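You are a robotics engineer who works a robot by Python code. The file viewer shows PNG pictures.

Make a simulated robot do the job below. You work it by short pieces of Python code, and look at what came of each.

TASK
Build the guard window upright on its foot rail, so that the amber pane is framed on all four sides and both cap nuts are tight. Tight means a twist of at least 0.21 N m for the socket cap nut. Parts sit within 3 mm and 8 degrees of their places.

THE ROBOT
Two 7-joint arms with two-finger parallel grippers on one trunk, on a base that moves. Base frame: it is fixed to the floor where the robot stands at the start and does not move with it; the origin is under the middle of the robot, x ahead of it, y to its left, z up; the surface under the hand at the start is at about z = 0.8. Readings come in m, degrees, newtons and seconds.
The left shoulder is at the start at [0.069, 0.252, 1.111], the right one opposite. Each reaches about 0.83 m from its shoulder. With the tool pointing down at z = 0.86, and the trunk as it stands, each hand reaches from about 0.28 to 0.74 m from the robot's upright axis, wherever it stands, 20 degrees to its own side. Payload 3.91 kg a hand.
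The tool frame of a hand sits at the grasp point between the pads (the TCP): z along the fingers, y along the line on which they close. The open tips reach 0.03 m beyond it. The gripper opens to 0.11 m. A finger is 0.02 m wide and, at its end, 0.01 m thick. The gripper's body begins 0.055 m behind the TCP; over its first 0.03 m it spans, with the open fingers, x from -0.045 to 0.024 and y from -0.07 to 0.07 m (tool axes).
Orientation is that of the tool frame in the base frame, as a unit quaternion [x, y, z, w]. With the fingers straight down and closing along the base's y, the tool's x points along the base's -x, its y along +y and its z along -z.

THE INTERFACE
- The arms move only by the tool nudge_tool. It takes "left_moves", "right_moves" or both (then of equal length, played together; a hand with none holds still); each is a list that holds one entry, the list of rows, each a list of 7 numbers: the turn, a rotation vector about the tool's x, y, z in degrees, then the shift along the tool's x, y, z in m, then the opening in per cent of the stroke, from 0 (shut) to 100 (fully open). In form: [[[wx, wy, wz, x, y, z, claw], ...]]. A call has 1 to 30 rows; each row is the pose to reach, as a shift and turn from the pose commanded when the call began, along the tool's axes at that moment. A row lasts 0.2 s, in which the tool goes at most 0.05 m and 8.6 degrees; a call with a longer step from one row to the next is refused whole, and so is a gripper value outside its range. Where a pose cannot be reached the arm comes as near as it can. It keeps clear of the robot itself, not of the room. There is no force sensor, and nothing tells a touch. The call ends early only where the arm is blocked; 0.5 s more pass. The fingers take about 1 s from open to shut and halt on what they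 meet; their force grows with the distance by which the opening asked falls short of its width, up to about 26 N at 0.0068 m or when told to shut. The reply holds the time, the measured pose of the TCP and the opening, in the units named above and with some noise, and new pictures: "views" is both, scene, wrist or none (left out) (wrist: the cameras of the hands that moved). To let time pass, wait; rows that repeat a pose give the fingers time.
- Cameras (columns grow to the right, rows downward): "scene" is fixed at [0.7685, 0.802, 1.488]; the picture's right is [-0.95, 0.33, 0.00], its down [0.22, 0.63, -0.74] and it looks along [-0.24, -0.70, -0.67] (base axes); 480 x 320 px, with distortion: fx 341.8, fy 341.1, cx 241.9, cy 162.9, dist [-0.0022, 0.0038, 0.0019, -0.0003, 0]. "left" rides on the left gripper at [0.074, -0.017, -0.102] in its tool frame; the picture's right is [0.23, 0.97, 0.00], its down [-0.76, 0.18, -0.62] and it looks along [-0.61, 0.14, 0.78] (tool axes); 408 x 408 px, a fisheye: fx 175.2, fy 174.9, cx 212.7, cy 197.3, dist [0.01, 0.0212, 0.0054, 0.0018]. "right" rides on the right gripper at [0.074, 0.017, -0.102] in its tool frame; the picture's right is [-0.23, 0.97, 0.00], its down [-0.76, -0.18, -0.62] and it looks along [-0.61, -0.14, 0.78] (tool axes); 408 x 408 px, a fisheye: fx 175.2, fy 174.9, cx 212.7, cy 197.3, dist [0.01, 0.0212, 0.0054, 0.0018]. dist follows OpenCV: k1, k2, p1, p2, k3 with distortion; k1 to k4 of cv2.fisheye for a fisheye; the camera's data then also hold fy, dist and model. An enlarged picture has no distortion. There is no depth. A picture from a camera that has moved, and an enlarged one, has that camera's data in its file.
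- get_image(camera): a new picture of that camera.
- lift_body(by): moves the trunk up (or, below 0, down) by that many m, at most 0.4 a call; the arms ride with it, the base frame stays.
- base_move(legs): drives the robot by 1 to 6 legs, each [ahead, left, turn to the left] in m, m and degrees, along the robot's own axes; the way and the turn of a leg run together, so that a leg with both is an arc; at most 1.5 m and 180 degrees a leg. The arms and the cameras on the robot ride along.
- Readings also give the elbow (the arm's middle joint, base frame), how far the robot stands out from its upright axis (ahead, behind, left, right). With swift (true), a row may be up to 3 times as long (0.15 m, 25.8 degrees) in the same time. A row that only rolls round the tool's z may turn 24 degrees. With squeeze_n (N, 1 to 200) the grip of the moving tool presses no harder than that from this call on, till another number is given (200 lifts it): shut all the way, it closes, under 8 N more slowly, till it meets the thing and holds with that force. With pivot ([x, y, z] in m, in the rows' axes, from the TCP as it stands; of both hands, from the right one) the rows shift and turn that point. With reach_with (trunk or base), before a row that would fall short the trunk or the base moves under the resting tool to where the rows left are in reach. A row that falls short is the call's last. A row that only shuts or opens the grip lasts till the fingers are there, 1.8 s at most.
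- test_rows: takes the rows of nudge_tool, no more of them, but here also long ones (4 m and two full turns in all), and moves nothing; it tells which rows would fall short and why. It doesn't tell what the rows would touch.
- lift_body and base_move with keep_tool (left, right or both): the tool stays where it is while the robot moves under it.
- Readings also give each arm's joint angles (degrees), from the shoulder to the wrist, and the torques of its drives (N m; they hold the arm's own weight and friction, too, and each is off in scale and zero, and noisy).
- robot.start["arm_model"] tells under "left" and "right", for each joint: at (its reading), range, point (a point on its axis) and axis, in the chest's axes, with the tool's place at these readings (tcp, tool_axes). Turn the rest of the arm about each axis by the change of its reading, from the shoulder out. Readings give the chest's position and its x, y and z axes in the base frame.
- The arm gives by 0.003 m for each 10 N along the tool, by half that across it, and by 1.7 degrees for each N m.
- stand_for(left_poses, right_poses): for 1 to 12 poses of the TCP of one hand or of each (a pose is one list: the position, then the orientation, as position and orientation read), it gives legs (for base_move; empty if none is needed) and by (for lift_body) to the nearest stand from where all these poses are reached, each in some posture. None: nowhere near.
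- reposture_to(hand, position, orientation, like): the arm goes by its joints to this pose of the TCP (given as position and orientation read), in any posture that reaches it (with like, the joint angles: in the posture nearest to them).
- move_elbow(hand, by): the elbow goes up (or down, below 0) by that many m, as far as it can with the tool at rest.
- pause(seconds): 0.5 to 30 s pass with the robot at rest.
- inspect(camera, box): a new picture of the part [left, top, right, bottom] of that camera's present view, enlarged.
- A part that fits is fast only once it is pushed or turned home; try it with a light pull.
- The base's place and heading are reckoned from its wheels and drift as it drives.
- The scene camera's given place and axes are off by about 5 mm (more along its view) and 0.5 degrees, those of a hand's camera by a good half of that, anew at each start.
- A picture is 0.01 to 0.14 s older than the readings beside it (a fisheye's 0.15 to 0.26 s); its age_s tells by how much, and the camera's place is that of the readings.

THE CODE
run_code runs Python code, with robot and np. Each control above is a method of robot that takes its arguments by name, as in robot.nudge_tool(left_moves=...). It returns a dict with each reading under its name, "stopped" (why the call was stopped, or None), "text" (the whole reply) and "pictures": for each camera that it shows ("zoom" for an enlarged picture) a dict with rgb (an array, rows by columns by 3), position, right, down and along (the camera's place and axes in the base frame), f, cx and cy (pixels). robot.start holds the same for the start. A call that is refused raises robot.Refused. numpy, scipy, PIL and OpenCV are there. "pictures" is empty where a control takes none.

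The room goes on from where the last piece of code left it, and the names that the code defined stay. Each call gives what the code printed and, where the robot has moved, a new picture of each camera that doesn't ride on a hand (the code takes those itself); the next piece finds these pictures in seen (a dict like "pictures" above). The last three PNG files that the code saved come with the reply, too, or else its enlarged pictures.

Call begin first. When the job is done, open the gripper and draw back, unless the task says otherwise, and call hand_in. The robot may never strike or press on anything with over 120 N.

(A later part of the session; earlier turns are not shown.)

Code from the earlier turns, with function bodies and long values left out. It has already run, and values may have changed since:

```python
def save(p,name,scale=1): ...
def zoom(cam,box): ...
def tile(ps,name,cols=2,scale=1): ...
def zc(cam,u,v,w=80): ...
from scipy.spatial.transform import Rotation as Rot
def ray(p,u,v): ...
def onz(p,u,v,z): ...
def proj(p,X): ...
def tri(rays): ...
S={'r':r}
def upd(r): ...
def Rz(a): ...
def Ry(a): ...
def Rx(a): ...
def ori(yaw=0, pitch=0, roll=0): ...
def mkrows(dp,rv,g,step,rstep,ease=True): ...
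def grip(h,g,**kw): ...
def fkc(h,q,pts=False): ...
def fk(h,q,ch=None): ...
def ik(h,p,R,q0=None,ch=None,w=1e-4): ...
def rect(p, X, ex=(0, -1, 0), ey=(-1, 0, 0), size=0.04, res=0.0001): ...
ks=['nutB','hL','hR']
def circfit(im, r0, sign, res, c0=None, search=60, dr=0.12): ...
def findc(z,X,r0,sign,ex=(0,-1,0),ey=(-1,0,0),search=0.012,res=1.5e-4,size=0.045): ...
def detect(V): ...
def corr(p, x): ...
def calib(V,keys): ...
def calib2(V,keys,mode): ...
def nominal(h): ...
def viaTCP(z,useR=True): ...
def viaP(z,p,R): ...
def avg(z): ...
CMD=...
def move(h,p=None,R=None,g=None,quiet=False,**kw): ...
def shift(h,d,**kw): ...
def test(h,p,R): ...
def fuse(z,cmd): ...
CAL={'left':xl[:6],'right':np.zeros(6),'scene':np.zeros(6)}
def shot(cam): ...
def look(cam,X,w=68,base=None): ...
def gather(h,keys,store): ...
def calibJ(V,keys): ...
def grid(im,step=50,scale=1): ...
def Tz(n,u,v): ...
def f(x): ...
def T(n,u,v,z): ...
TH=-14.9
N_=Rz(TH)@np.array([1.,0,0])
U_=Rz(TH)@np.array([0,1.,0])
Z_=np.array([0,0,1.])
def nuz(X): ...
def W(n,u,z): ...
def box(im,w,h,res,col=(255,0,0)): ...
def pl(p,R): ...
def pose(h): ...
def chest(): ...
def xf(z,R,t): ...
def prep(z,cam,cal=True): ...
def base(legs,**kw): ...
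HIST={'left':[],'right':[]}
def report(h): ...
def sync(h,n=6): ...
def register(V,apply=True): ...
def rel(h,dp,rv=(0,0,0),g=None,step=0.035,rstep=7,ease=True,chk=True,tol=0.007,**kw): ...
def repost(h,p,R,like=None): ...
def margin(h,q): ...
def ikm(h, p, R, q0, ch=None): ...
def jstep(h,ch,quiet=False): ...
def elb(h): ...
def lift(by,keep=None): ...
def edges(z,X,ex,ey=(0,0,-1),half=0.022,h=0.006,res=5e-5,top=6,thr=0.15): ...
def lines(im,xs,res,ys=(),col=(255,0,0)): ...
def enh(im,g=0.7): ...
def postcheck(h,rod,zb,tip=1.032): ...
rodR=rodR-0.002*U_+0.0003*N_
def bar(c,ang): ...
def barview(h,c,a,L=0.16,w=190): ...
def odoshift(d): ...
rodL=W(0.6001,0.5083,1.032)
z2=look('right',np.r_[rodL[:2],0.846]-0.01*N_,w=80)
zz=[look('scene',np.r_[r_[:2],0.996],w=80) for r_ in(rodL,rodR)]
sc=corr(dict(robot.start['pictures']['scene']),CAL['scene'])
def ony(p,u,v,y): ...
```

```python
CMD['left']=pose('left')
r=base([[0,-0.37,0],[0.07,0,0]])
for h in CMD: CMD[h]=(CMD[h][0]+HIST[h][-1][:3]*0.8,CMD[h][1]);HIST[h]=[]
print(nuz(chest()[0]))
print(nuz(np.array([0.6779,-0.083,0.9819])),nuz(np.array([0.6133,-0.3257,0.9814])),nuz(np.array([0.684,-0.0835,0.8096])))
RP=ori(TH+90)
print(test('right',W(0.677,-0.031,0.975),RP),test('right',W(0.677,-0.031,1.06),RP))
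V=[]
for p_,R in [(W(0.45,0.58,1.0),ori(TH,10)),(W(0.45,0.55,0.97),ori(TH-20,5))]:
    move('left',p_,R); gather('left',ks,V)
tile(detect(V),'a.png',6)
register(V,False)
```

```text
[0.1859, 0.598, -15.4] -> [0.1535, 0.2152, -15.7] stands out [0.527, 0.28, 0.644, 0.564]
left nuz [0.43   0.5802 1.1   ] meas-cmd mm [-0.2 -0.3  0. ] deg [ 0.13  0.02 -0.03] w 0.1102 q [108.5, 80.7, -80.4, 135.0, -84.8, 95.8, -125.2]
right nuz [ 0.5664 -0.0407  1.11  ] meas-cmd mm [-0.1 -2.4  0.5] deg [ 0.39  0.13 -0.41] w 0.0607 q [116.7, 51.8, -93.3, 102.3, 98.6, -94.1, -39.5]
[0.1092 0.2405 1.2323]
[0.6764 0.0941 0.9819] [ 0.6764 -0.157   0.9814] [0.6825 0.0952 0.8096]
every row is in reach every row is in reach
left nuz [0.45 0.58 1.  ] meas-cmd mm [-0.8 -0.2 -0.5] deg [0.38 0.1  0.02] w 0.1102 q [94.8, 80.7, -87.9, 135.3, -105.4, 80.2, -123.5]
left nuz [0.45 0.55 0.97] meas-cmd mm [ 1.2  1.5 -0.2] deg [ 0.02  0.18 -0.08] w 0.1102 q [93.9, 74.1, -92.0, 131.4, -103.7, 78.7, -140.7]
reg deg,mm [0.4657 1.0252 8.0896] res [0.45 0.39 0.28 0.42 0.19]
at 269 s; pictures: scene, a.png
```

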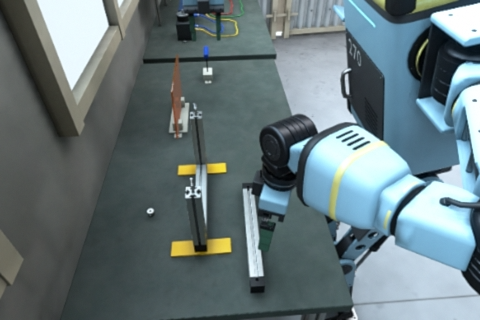

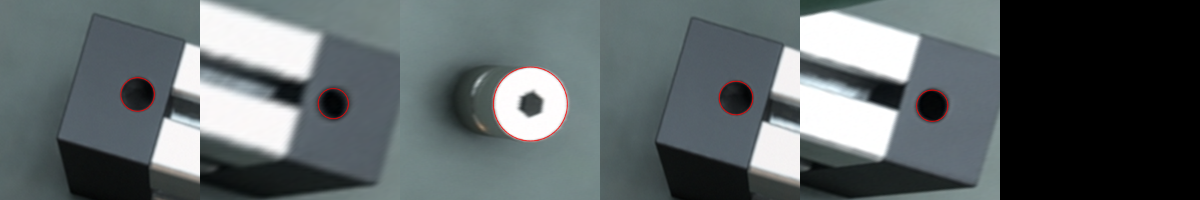

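```python
register(V,True)
move('left',W(0.43,0.62,1.10),ori(TH,5))
move('right',W(0.6765,-0.031,1.06),RP,g=40)
upd(robot.pause(seconds=0.5))
b=shot('right');save(b,'a.png',2)
z1=look('right',W(0.6765,-0.157,0.982),w=80);z2=look('right',W(0.6765,0.094,0.982),w=80)
zs=look('scene',W(0.6765,-0.03,1.0),w=100)
tile([lines(enh(rect(z,W(0.6765,u,0.982),-U_,-N_,(0.05,0.05),1e-4)),[0],1e-4,[0]) for z,u in((z2,0.094),(z1,-0.157))],'b.png',2)
save(zs,'c.png',2)
```

```text
reg deg,mm [0.4657 1.0252 8.0896] res [0.45 0.39 0.28 0.42 0.19]
left nuz [0.43 0.62 1.1 ] meas-cmd mm [0.3 1.9 0.3] deg [ 0.01 -0.2   0.02] w 0.1102 q [105.5, 85.3, -77.8, 132.0, -85.1, 96.0, -132.8]
right nuz [ 0.6765 -0.031   1.06  ] meas-cmd mm [-0.3  1.   1.1] deg [ 0.39  0.13 -0.09] w 0.0437 q [110.6, 36.9, -95.2, 72.8, 95.1, -89.3, -54.5]
at 273 s; pictures: scene, a.png, b.png, c.png
```

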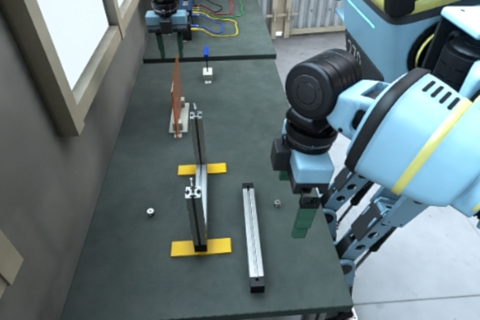

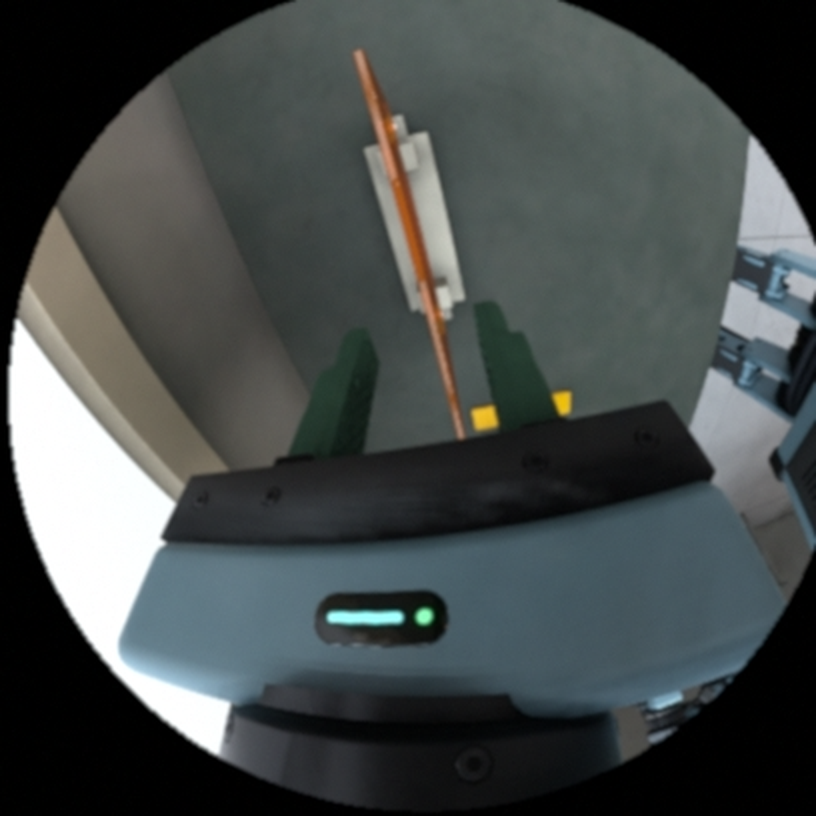

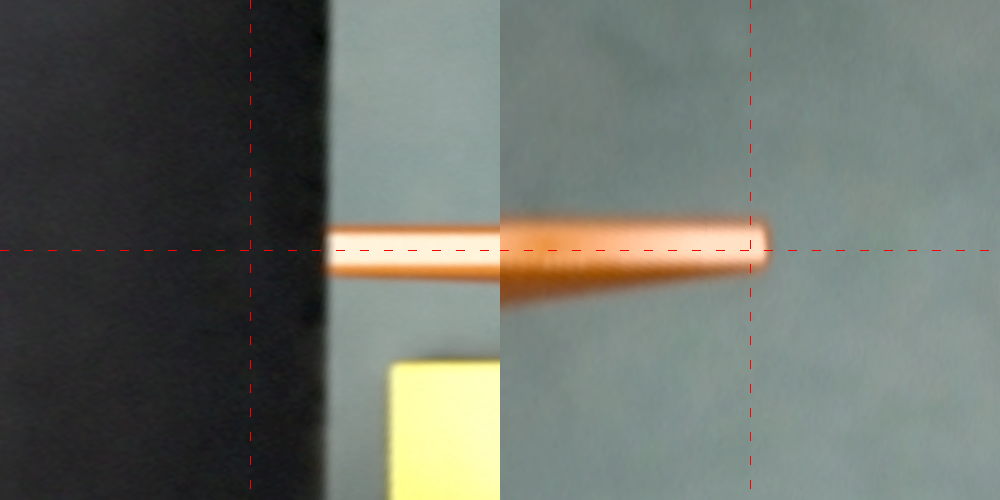

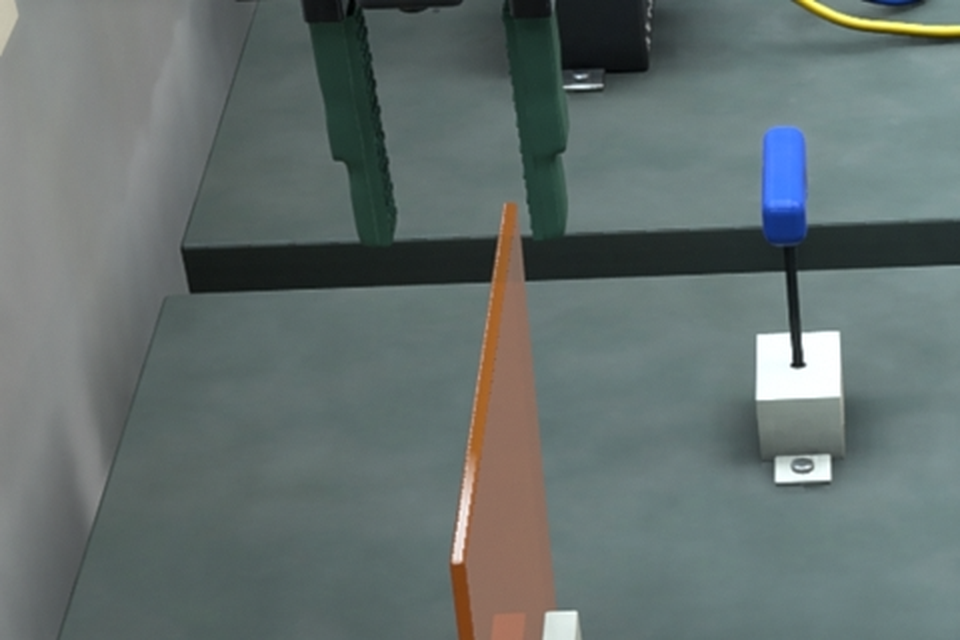

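```python
sync('right',2)
move('right',W(0.6815,-0.0325,1.02),RP,step=0.015)
move('right',W(0.6815,-0.0325,0.966),RP,step=0.015)
tile([shot('right'),look('scene',W(0.68,-0.03,0.95),w=110)],'a.png',2,1.7)
```

```text
sync right [-0.0198  1.0036  1.1   ] [ 0.4122  0.0298 -0.0859]
right nuz [ 0.6815 -0.0325  1.02  ] meas-cmd mm [ 0.5 -1.5 -1. ] deg [ 0.02 -0.16 -0.09] w 0.0437 q [106.4, 36.5, -95.6, 71.5, 92.5, -85.6, -55.3]
right nuz [ 0.6815 -0.0325  0.966 ] meas-cmd mm [ 0.4 -0.6 -0.9] deg [ 0.11 -0.23 -0.09] w 0.0437 q [101.4, 35.4, -97.5, 69.5, 90.7, -80.0, -56.0]
at 276 s; pictures: scene, a.png
```

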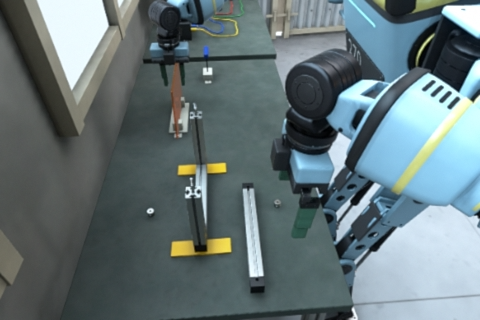

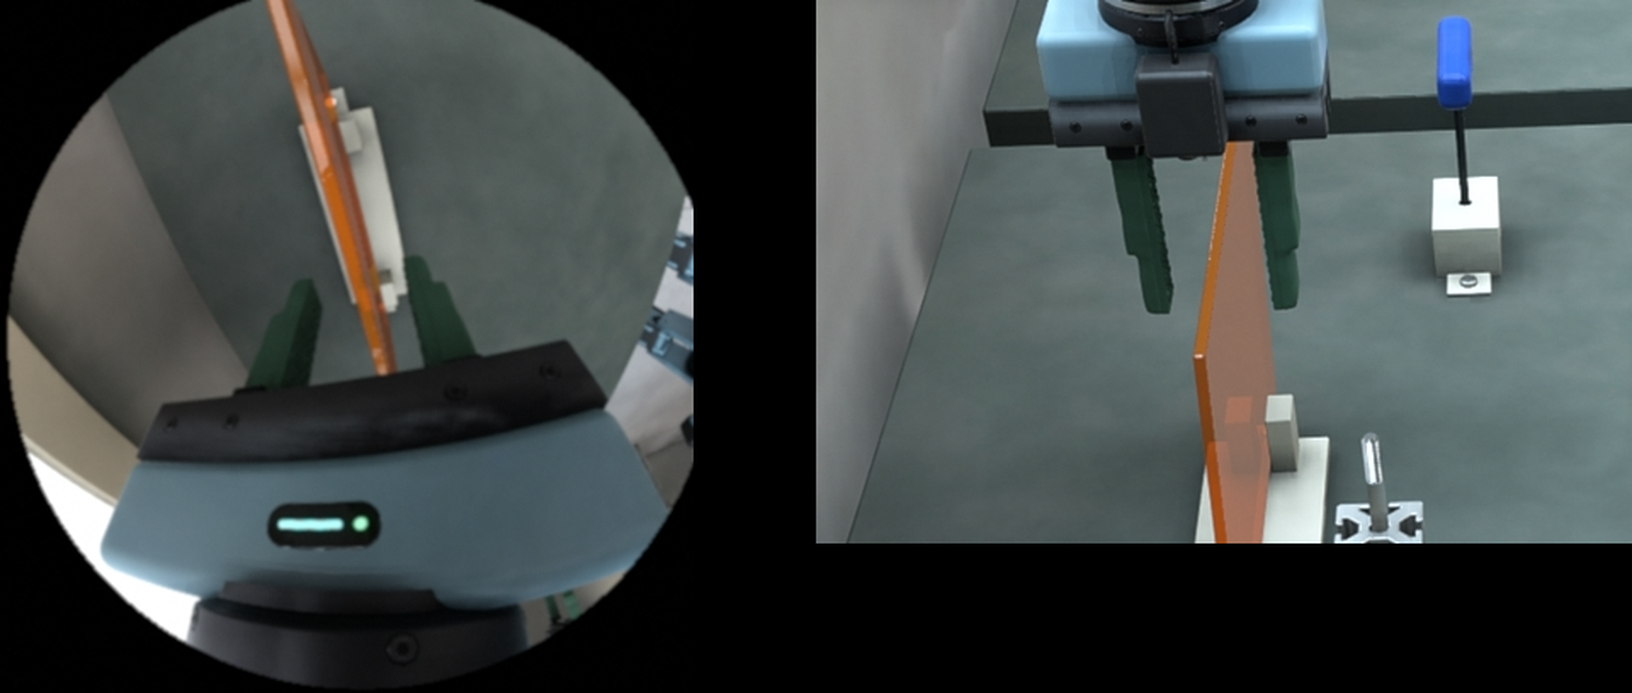

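```python
grip('right',20);grip('right',12);grip('right',6);grip('right',0)
upd(robot.pause(seconds=0.5));report('right')
a=look('scene',W(0.68,0.03,0.88),w=110)
shift('right',[0,0,0.02],step=0.005)
shift('right',[0,0,0.04],step=0.01)
tile([a,look('scene',W(0.68,0.03,0.9),w=110)],'a.png',2,1.7)
```

```text
right width 0.0219
right width 0.0128
right width 0.0076
right width 0.005
right nuz [ 0.6815 -0.0325  0.966 ] meas-cmd mm [ 0.5 -0.5 -0.9] deg [ 0.11 -0.23 -0.09] w 0.005 q [101.4, 35.4, -97.5, 69.5, 90.6, -79.9, -55.9]
right nuz [ 0.6815 -0.0325  0.986 ] meas-cmd mm [ 0.2 -0.6 -2.8] deg [ 0.11 -0.23 -0.09] w 0.005 q [102.8, 35.9, -96.6, 70.3, 91.1, -82.0, -55.6]
right nuz [ 0.6815 -0.0325  1.026 ] meas-cmd mm [ 1.2 -0.9 -2.2] deg [ 0.11 -0.23 -0.09] w 0.005 q [106.0, 36.3, -94.7, 71.0, 92.2, -86.4, -55.6]
at 282 s; pictures: scene, a.png
```

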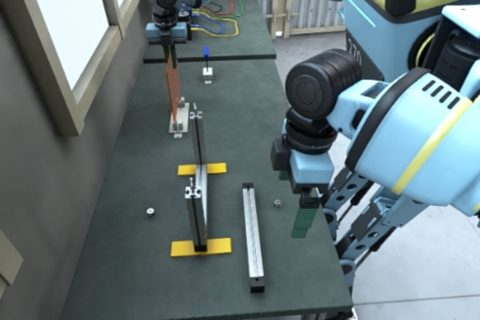

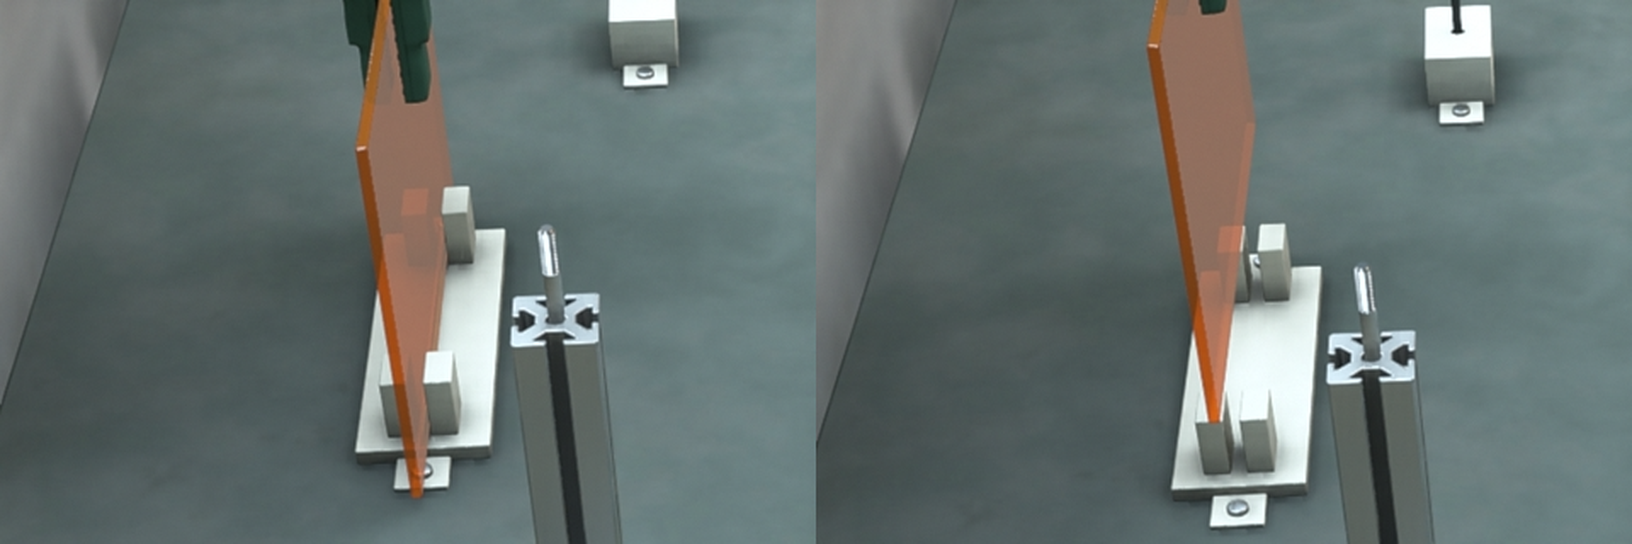

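```python
move('right',W(0.60,-0.05,1.10),RP)
print(test('right',W(0.53,0.0,1.2),RP))
move('right',W(0.53,-0.03,1.17),RP)
print(elb('right'),elb('left'))
for u in(0.05,0.1,0.15): print(u,test('right',W(0.6,u,1.2),RP),ik('right',W(0.6,u,1.2),RP))
```

```text
right nuz [ 0.6  -0.05  1.1 ] meas-cmd mm [ 1.9 -0.9  0.4] deg [ 0.11 -0.23 -0.09] w 0.005 q [115.4, 49.8, -94.1, 94.4, 96.9, -93.2, -45.5]
every row is in reach
right nuz [ 0.53 -0.03  1.17] meas-cmd mm [-0.4  0.9 -3.3] deg [ 0.02 -0.16 -0.09] w 0.005 q [121.8, 54.1, -88.6, 108.5, 104.2, -100.8, -34.2]
[ 0.335  -0.2601  1.2918] [0.191  0.8261 1.2348]
0.05 every row is in reach (array([ 122.9398,   34.975 ,  -88.4976,   87.9812,  104.5433, -102.1576,  -35.5637]), np.float64(3.8182334572117285e-08))
0.1 every row is in reach (array([ 122.8888,   28.2756,  -88.398 ,   85.5947,  105.1756, -101.1096,  -31.2956]), np.float64(4.542083526685277e-08))
0.15 every row is in reach (array([ 122.8699,   21.1004,  -88.3337,   81.7186,  105.5505, -100.2663,  -28.0531]), np.float64(5.512610176809691e-08))
at 285 s; pictures: scene
```

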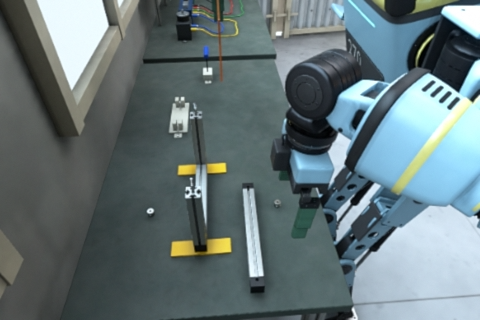

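```python
move('right',W(0.53,-0.0,1.21),RP)
r=base([[0,0.27,0]])
for h in CMD: CMD[h]=(CMD[h][0]+HIST[h][-1][:3]*0.8,CMD[h][1]);HIST[h]=[]
print(nuz(chest()[0]))
V=[]
for p_,R in [(W(0.47,0.70,1.02),ori(TH-10,15)),(W(0.47,0.66,0.97),Rz(TH)@Rx(-25)@ori(-20,15))]:
    move('left',p_,R); gather('left',ks,V)
tile(detect(V),'a.png',6)
register(V,False)
```

```text
right nuz [0.53 0.   1.21] meas-cmd mm [-1.3  1.3 -2.5] deg [ 0.11 -0.23 -0.09] w 0.005 q [126.0, 48.7, -87.6, 105.3, 108.6, -103.5, -31.0]
STOPPED: stopped in leg 1: the robot was blocked (the scanner: something stands in the base's way); the commanded pose is now the measured one
[0.1537, 0.2151, -15.7] -> [0.2091, 0.4007, -15.9] stands out [0.488, 0.28, 0.65, 0.55]
left nuz [0.4353 0.8125 1.1   ] meas-cmd mm [-2.9  2.8  1.1] deg [ 0.   -0.09 -0.  ] w 0.1102 q [105.5, 85.2, -77.8, 132.0, -85.1, 96.1, -132.7]
right nuz [0.5331 0.1921 1.21  ] meas-cmd mm [-2.5  2.2 -1.1] deg [ 0.18 -0.14 -0.05] w 0.005 q [126.0, 48.7, -87.6, 105.3, 108.6, -103.5, -31.0]
[0.1095 0.4395 1.2333]
left nuz [0.47 0.7  1.02] meas-cmd mm [ 0.8  0.5 -1.3] deg [ 0.39 -0.05  0.33] w 0.1102 q [94.1, 67.4, -83.7, 137.0, -108.9, 83.2, -119.3]
left nuz [0.47 0.66 0.97] meas-cmd mm [-0.8  0.9 -0.9] deg [ 0.28 -0.27 -0.07] w 0.1102 q [84.0, 73.9, -87.6, 132.6, -104.4, 48.0, -137.5]
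reg deg,mm [-0.0753 -1.9096 -2.6911] res [0.25 0.33 0.22 0.14]
at 298 s; pictures: scene, a.png
```

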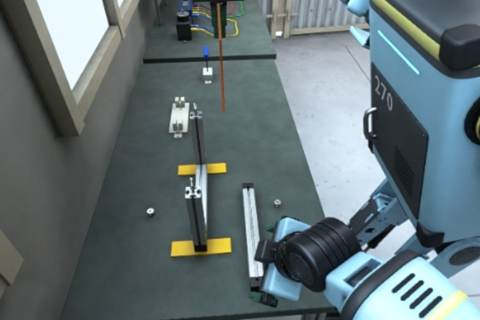

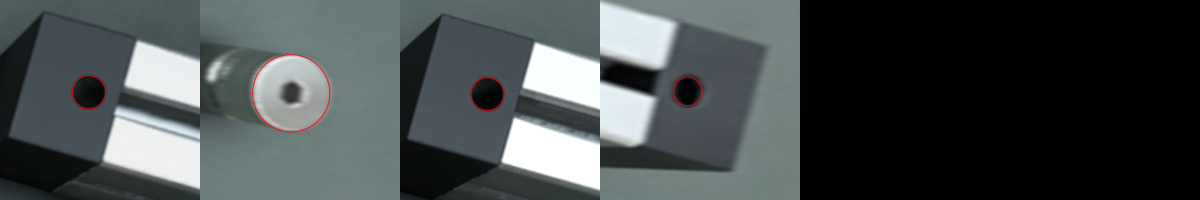

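```python
register(V,True)
move('left',W(0.45,0.72,1.08),ori(TH-10,15))
for z in(1.21,1.16,0.98): print(z,test('right',W(0.6,0.373,z),RP),ik('right',W(0.6,0.373,z),RP))
save(look('scene',W(0.25,0.62,0.3),w=250),'a.png',2)
# observer poses for the left hand
for p_,R in [(W(0.50,0.60,1.10),ori(TH-30,70)),(W(0.50,0.56,1.08),ori(TH-20,60)),(W(0.48,0.54,1.05),ori(TH-15,55))]:
    print(test('left',p_,R),ik('left',p_,R))
```

```text
reg deg,mm [-0.0753 -1.9096 -2.6911] res [0.25 0.33 0.22 0.14]
left nuz [0.45 0.72 1.08] meas-cmd mm [-0.8  0.2  0.7] deg [-0.11 -0.21 -0.3 ] w 0.1102 q [101.0, 74.1, -77.2, 140.4, -96.5, 88.0, -123.6]
1.21 every row is in reach (array([ 124.5132,   15.7416,  -88.7643,   76.9697,  106.9804, -100.3863,  -27.4979]), np.float64(6.12700143444247e-08))
1.16 every row is in reach (array([119.7687,  17.2578, -89.9742,  81.4211, 103.2865, -96.3887, -25.5726]), np.float64(4.686983612091212e-07))
0.98 every row is in reach (array([103.9558,  18.0339, -98.092 ,  84.9928,  89.6824, -81.5166, -23.4256]), np.float64(4.298306191935291e-08))
left hand would fall short: row 1 (row 1: joint 4 at its end (1 is at the shoulder); short by 0.108 m and 49.0 degrees; the last pose is in reach with the trunk moved by -0.3 m; with reach_with the robot looks for a place from which the rows are in reach) (array([  73.4659,   69.4981,  -71.8663,  142.    , -162.    ,   40.5145, -115.6097]), np.float64(0.0382671046850928))
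left hand would fall short: row 1 (row 1: joint 4 at its end (1 is at the shoulder); short by 0.135 m and 38.0 degrees; the last pose is in reach with the trunk moved by -0.45 m; with reach_with the robot looks for a place from which the rows are in reach) (array([  62.2284,   41.2094,  -56.223 ,  142.    , -159.0676,   86.6002, -123.0265]), np.float64(0.03277536732769684))
left hand would fall short: row 1 (row 1: joint 4 at its end (1 is at the shoulder); short by 0.152 m and 33.0 degrees; no clear posture reaches the last pose from here; it does with the base 0.0 m ahead and 0.1 to the left; it does with the tool turned by [8.0, 13.0, 0.0] degrees about the base axes; with reach_with the robot looks for a place from which the rows are in reach) (array([  76.3956,   36.6192,  -78.198 ,  142.    , -162.    ,   97.3633, -103.4244]), np.float64(0.028377241198518057))
at 299 s; pictures: scene, a.png
```

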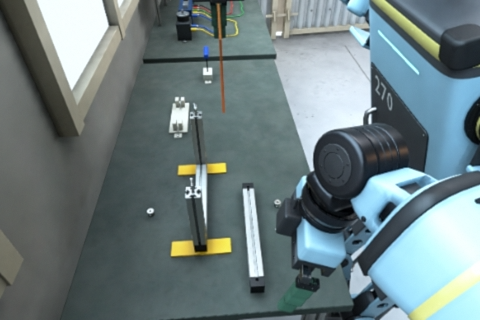

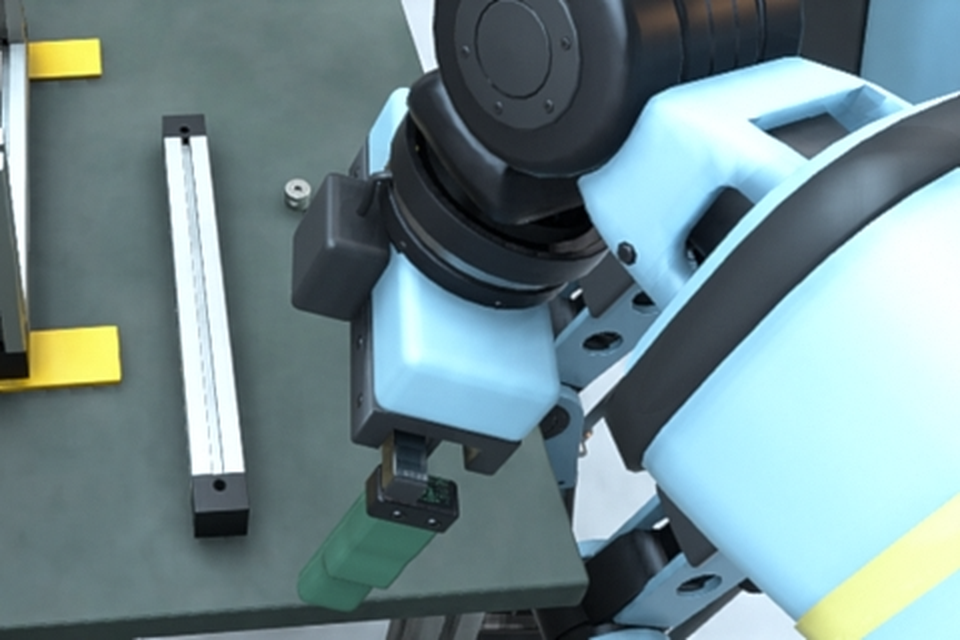

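```python
move('right',W(0.56,0.30,1.21),RP)
move('right',W(0.6003,0.373,1.21),RP)
print(test('left',W(0.52,0.56,1.04),ori(TH-10,28)))
move('left',W(0.52,0.56,1.04),ori(TH-10,28))
upd(robot.pause(seconds=0.5))
tile([shot('left'),shot('right')],'a.png',2,2)
```

```text
right nuz [0.56 0.3  1.21] meas-cmd mm [-1.  -0.6 -0.4] deg [ 0.02 -0.16 -0.32] w 0.005 q [123.7, 30.6, -87.0, 94.5, 107.7, -101.1, -24.1]
right nuz [0.6003 0.373  1.21  ] meas-cmd mm [-0.   0.7 -1. ] deg [ 0.02 -0.16 -0.32] w 0.005 q [124.0, 16.0, -88.4, 77.6, 106.4, -100.3, -26.8]
every row is in reach
left nuz [0.52 0.56 1.04] meas-cmd mm [ 0.7  1.5 -0.7] deg [-0.15 -0.11  0.21] w 0.1102 q [97.1, 41.3, -85.9, 130.8, -122.8, 87.8, -100.4]
at 305 s; pictures: scene, a.png
```

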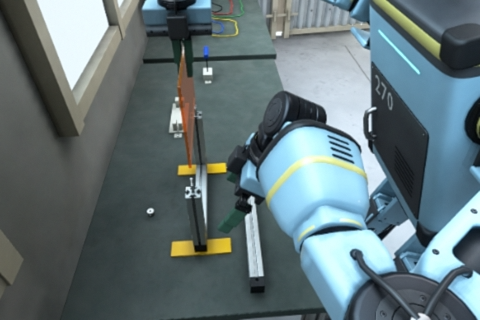

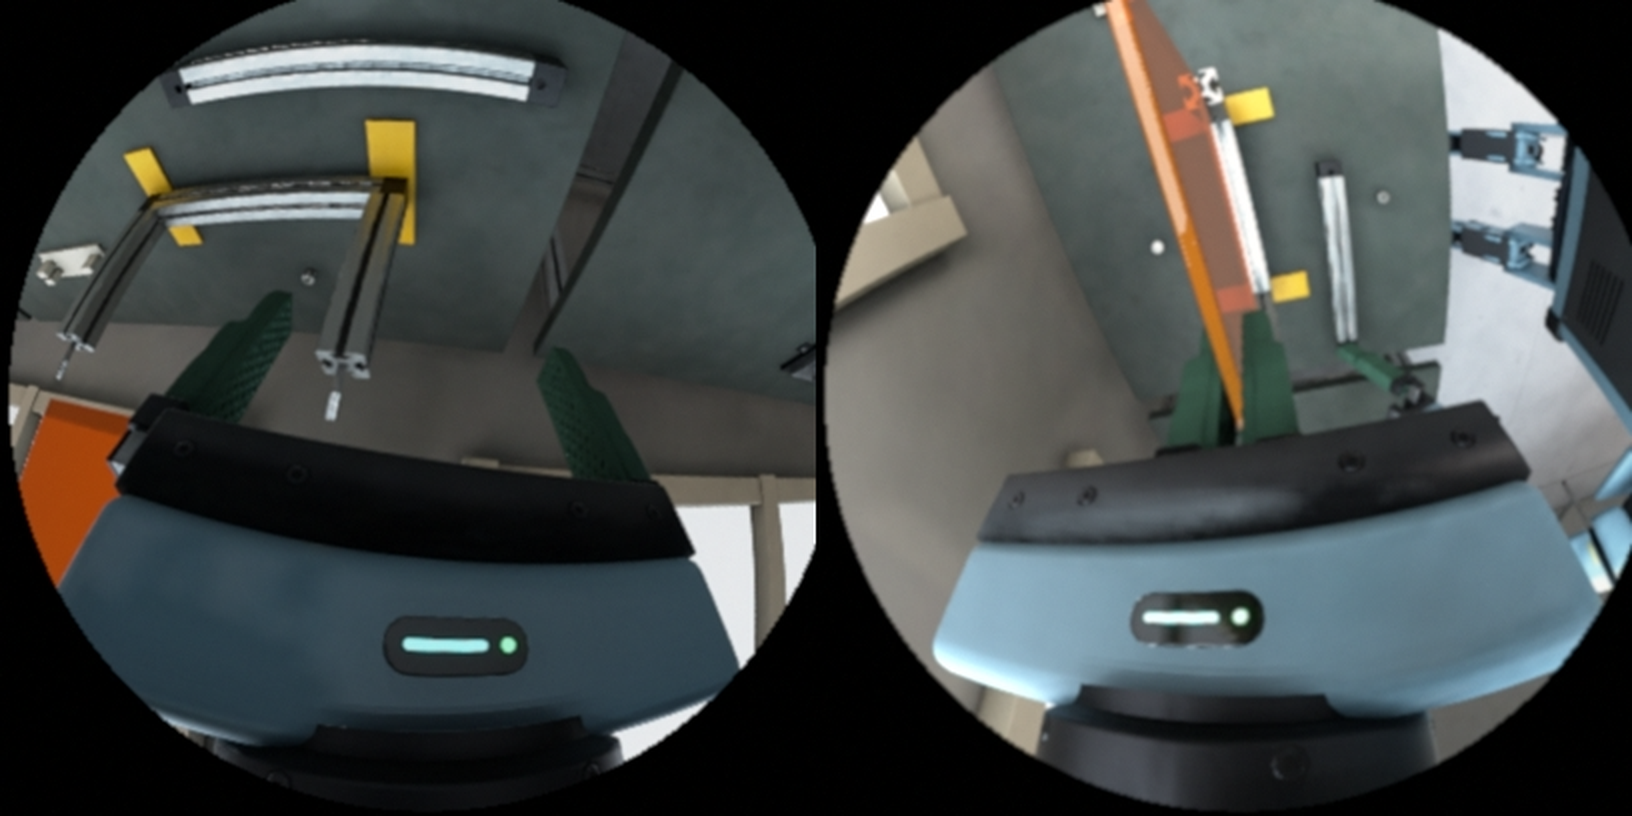

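```python
move('left',W(0.52,0.535,1.05),ori(TH-5,36))
uL,uR=0.5083,0.2381
def panecheck():
    upd(robot.pause(seconds=0.5))
    zb=CMD['right'][0][2]-0.157
    zsL=look('scene',W(0.6,0.5,(zb+0.995)/2),w=80); zsR=look('scene',W(0.6,0.245,(zb+0.995)/2),w=80)
    zr=look('right',W(0.6,0.245,(zb+0.995)/2),w=68); zl=look('left',W(0.6,0.5,(zb+0.995)/2),w=80); zl2=look('left',W(0.6,0.25,(zb+0.995)/2),w=68)
    r_=1e-4
    A=[lines(enh(rect(zsL,W(0.6,0.499,zb),N_,-Z_,(0.04,0.04),r_)),[-0.0025,0.0025],r_,[0]),
       lines(enh(rect(zsL,W(0.6,0.499,0.995),N_,U_,(0.04,0.04),r_),1.5),[-0.003,0.003],r_,[0]),
       lines(enh(rect(zr,W(0.6,0.2472,zb),N_,U_,(0.04,0.04),r_)),[-0.0025,0.0025],r_,[0]),
       lines(enh(rect(zr,W(0.6,0.2472,0.995),N_,U_,(0.04,0.04),r_),1.5),[-0.003,0.003],r_,[0]),
       lines(enh(rect(zl,W(0.5975,0.499,zb),U_,-Z_,(0.04,0.04),r_)),[0],r_,[0]),
       lines(enh(rect(zl,W(0.6,0.499,0.995),U_,-N_,(0.04,0.04),r_)),[0],r_,[-0.003,0.003]),
       lines(enh(rect(zl2,W(0.5975,0.2472,zb),U_,-Z_,(0.04,0.04),r_)),[0],r_,[0]),
       lines(enh(rect(zsR,W(0.6,0.2472,0.995),N_,U_,(0.04,0.04),r_),1.5),[-0.003,0.003],r_,[0])]
    tile(A,'a.png',4); return zsL,zsR,zr,zl,zl2
move('right',W(0.6003,0.373,1.195),RP,step=0.01)
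o=panecheck()
```

```text
left nuz [0.52  0.535 1.05 ] meas-cmd mm [-0.5  1.3 -0.7] deg [-0.12  0.    0.21] w 0.1102 q [97.2, 35.4, -87.3, 132.6, -131.9, 93.7, -89.7]
right nuz [0.6003 0.373  1.195 ] meas-cmd mm [-1.1  0.9 -0.8] deg [ 0.18 -0.14 -0.32] w 0.005 q [122.5, 16.4, -88.8, 79.1, 105.5, -99.0, -26.1]
at 308 s; pictures: scene, a.png
```

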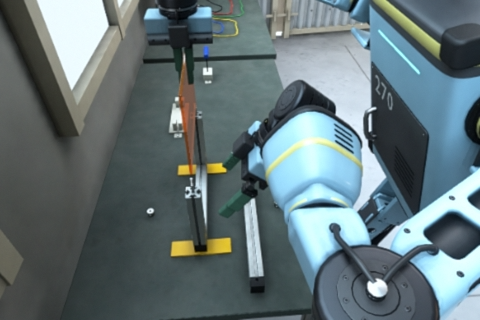

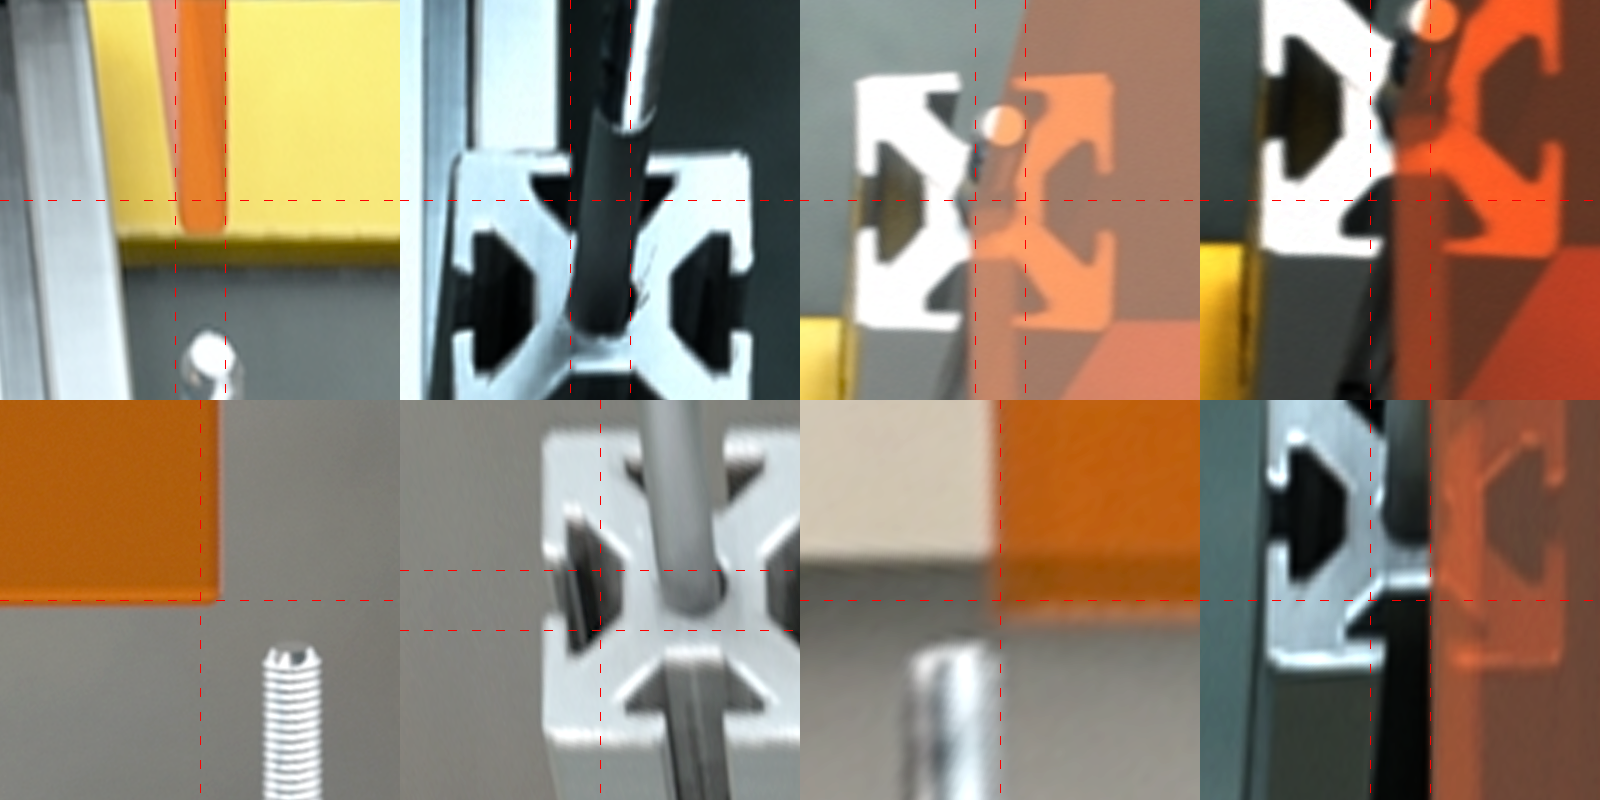

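```python
def adj(h,dn=0,du=0,dz=0,rn=0,ru=0,rz=0,about=None,**kw):
    p0,R0=CMD[h]; D=Rot.from_rotvec(rn*N_+ru*U_+rz*Z_,degrees=True).as_matrix()
    c=p0 if about is None else np.asarray(about)
    kw.setdefault('step',0.006)
    return move(h,c+D@(p0-c)+W(dn,du,dz)*1e-3,D@R0,**kw)
adj('right',dn=1.0,du=-2.5,rz=0.46)
adj('right',dz=-35)
o=panecheck()
```

```text
right nuz [0.6013 0.3705 1.195 ] meas-cmd mm [-0.8  0.4 -1.5] deg [ 0.18 -0.14 -0.37] w 0.005 q [122.4, 16.7, -88.7, 79.0, 105.3, -99.2, -26.9]
right nuz [0.6013 0.3705 1.16  ] meas-cmd mm [-0.4 -0.9  0.1] deg [ 0.02 -0.16 -0.37] w 0.005 q [120.5, 17.9, -91.0, 81.9, 103.9, -95.5, -26.1]
at 311 s; pictures: scene, a.png
```

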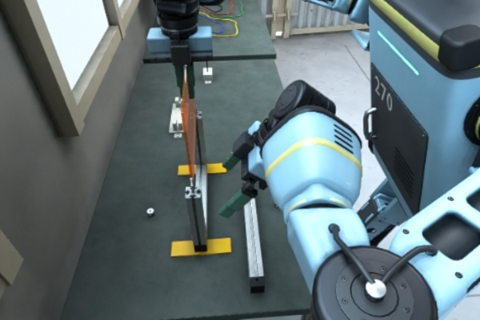

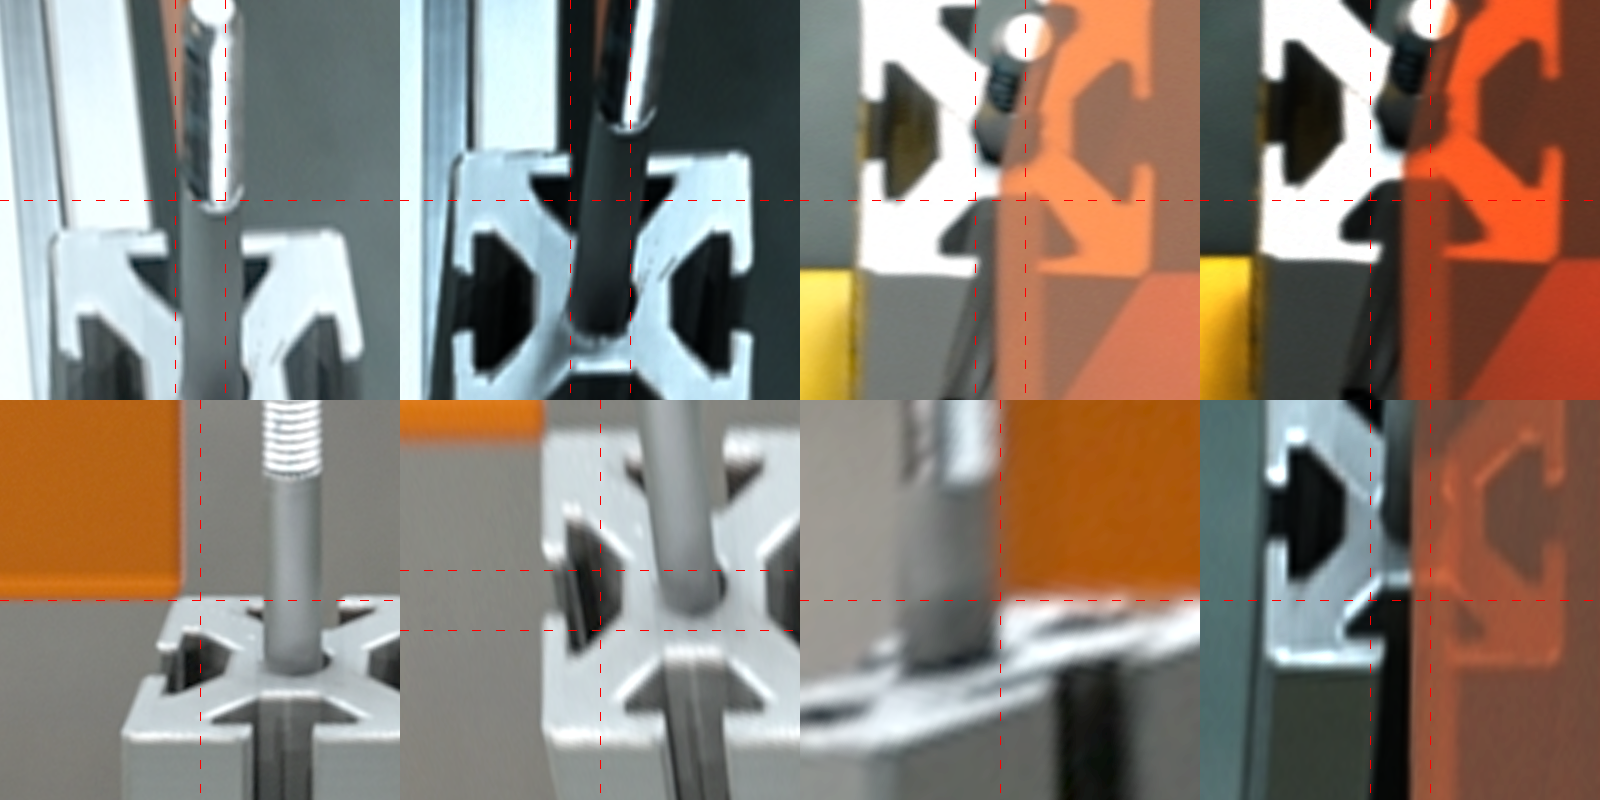

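```python
def paneL(zs=(1.055,1.10,1.15)):
    out=[]
    for z_ in zs:
        z=look('scene',W(0.6,0.499,z_),w=80)
        im=rect(z,W(0.6,0.499,z_),N_,-Z_,(0.02,0.012),5e-5); out.append(im)
        print(z_,edges(z,W(0.6,0.499,z_),N_,half=0.008,h=0.008))
    return out
adj('right',du=1.6,dz=-2)
o=panecheck()
tile([lines(i,[-0.0025,0.0025],5e-5) for i in paneL()],'b.png',3)
```

```text
right nuz [0.6013 0.3721 1.158 ] meas-cmd mm [-0.3  0.2 -1.6] deg [ 0.18 -0.14 -0.37] w 0.005 q [120.2, 17.7, -91.1, 82.1, 103.7, -95.3, -25.8]
1.055 -2.10(-13) +2.75(+35)
1.1 -2.15(-18) +2.65(+20)
1.15 -2.20(-13) +2.10(-10) +2.65(+39) +3.90(-24)
at 312 s; pictures: scene, a.png, b.png
```

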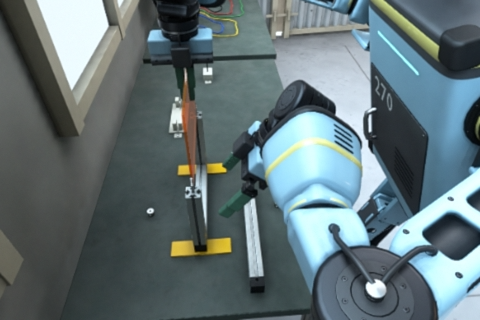

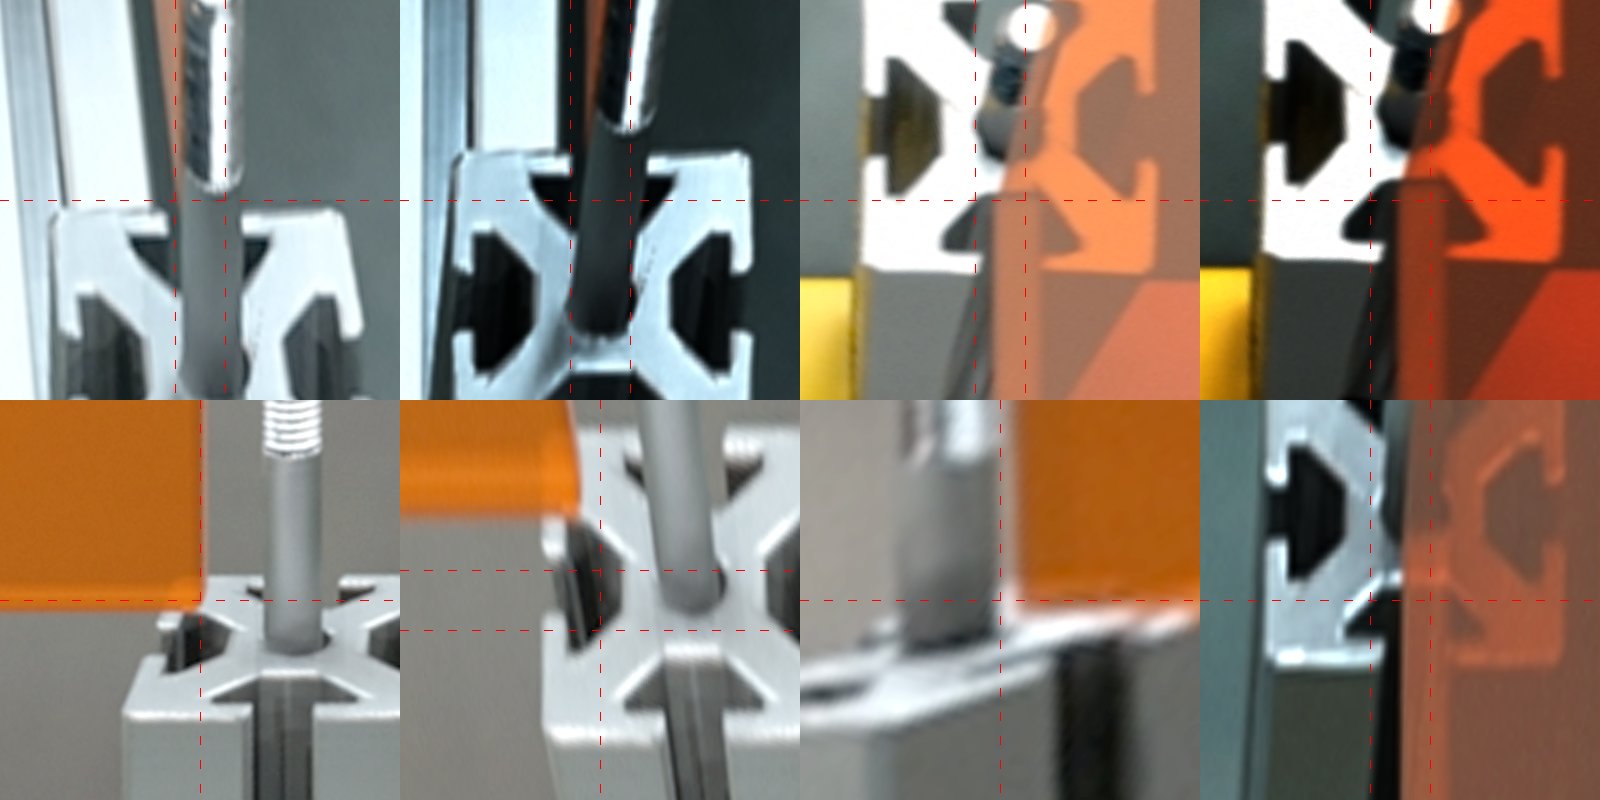

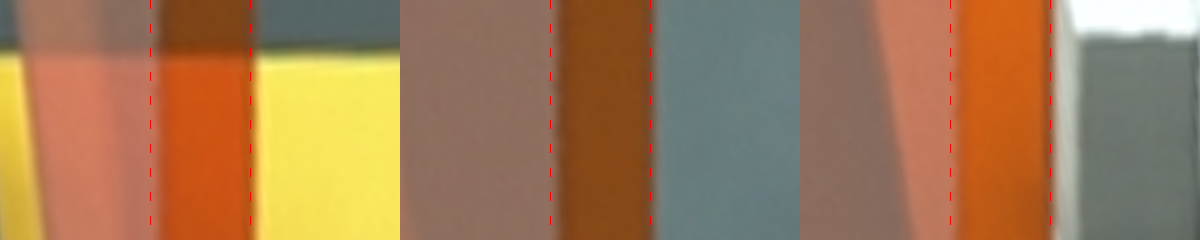

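```python
print(S['r']['right_joint torques'])
adj('right',dz=-3,dn=-0.1,step=0.002)
o=panecheck(); import shutil; shutil.copy('a.png','b.png'); paneL((1.055,))
print(S['r']['right_joint torques'])
```

```text
[14.5, 1.21, 5.5, -1.6, 0.04, -0.18, 0.19]
right nuz [0.6012 0.3721 1.155 ] meas-cmd mm [-0.1  0.7 -2.4] deg [ 0.18 -0.14 -0.37] w 0.005 q [119.9, 17.7, -91.2, 82.1, 103.4, -95.0, -25.7]
1.055 -1.65(-13) +3.20(+33)
[13.89, 1.4, 6.04, -1.53, 0.06, -0.25, 0.2]
at 313 s; pictures: scene, a.png, b.png
```

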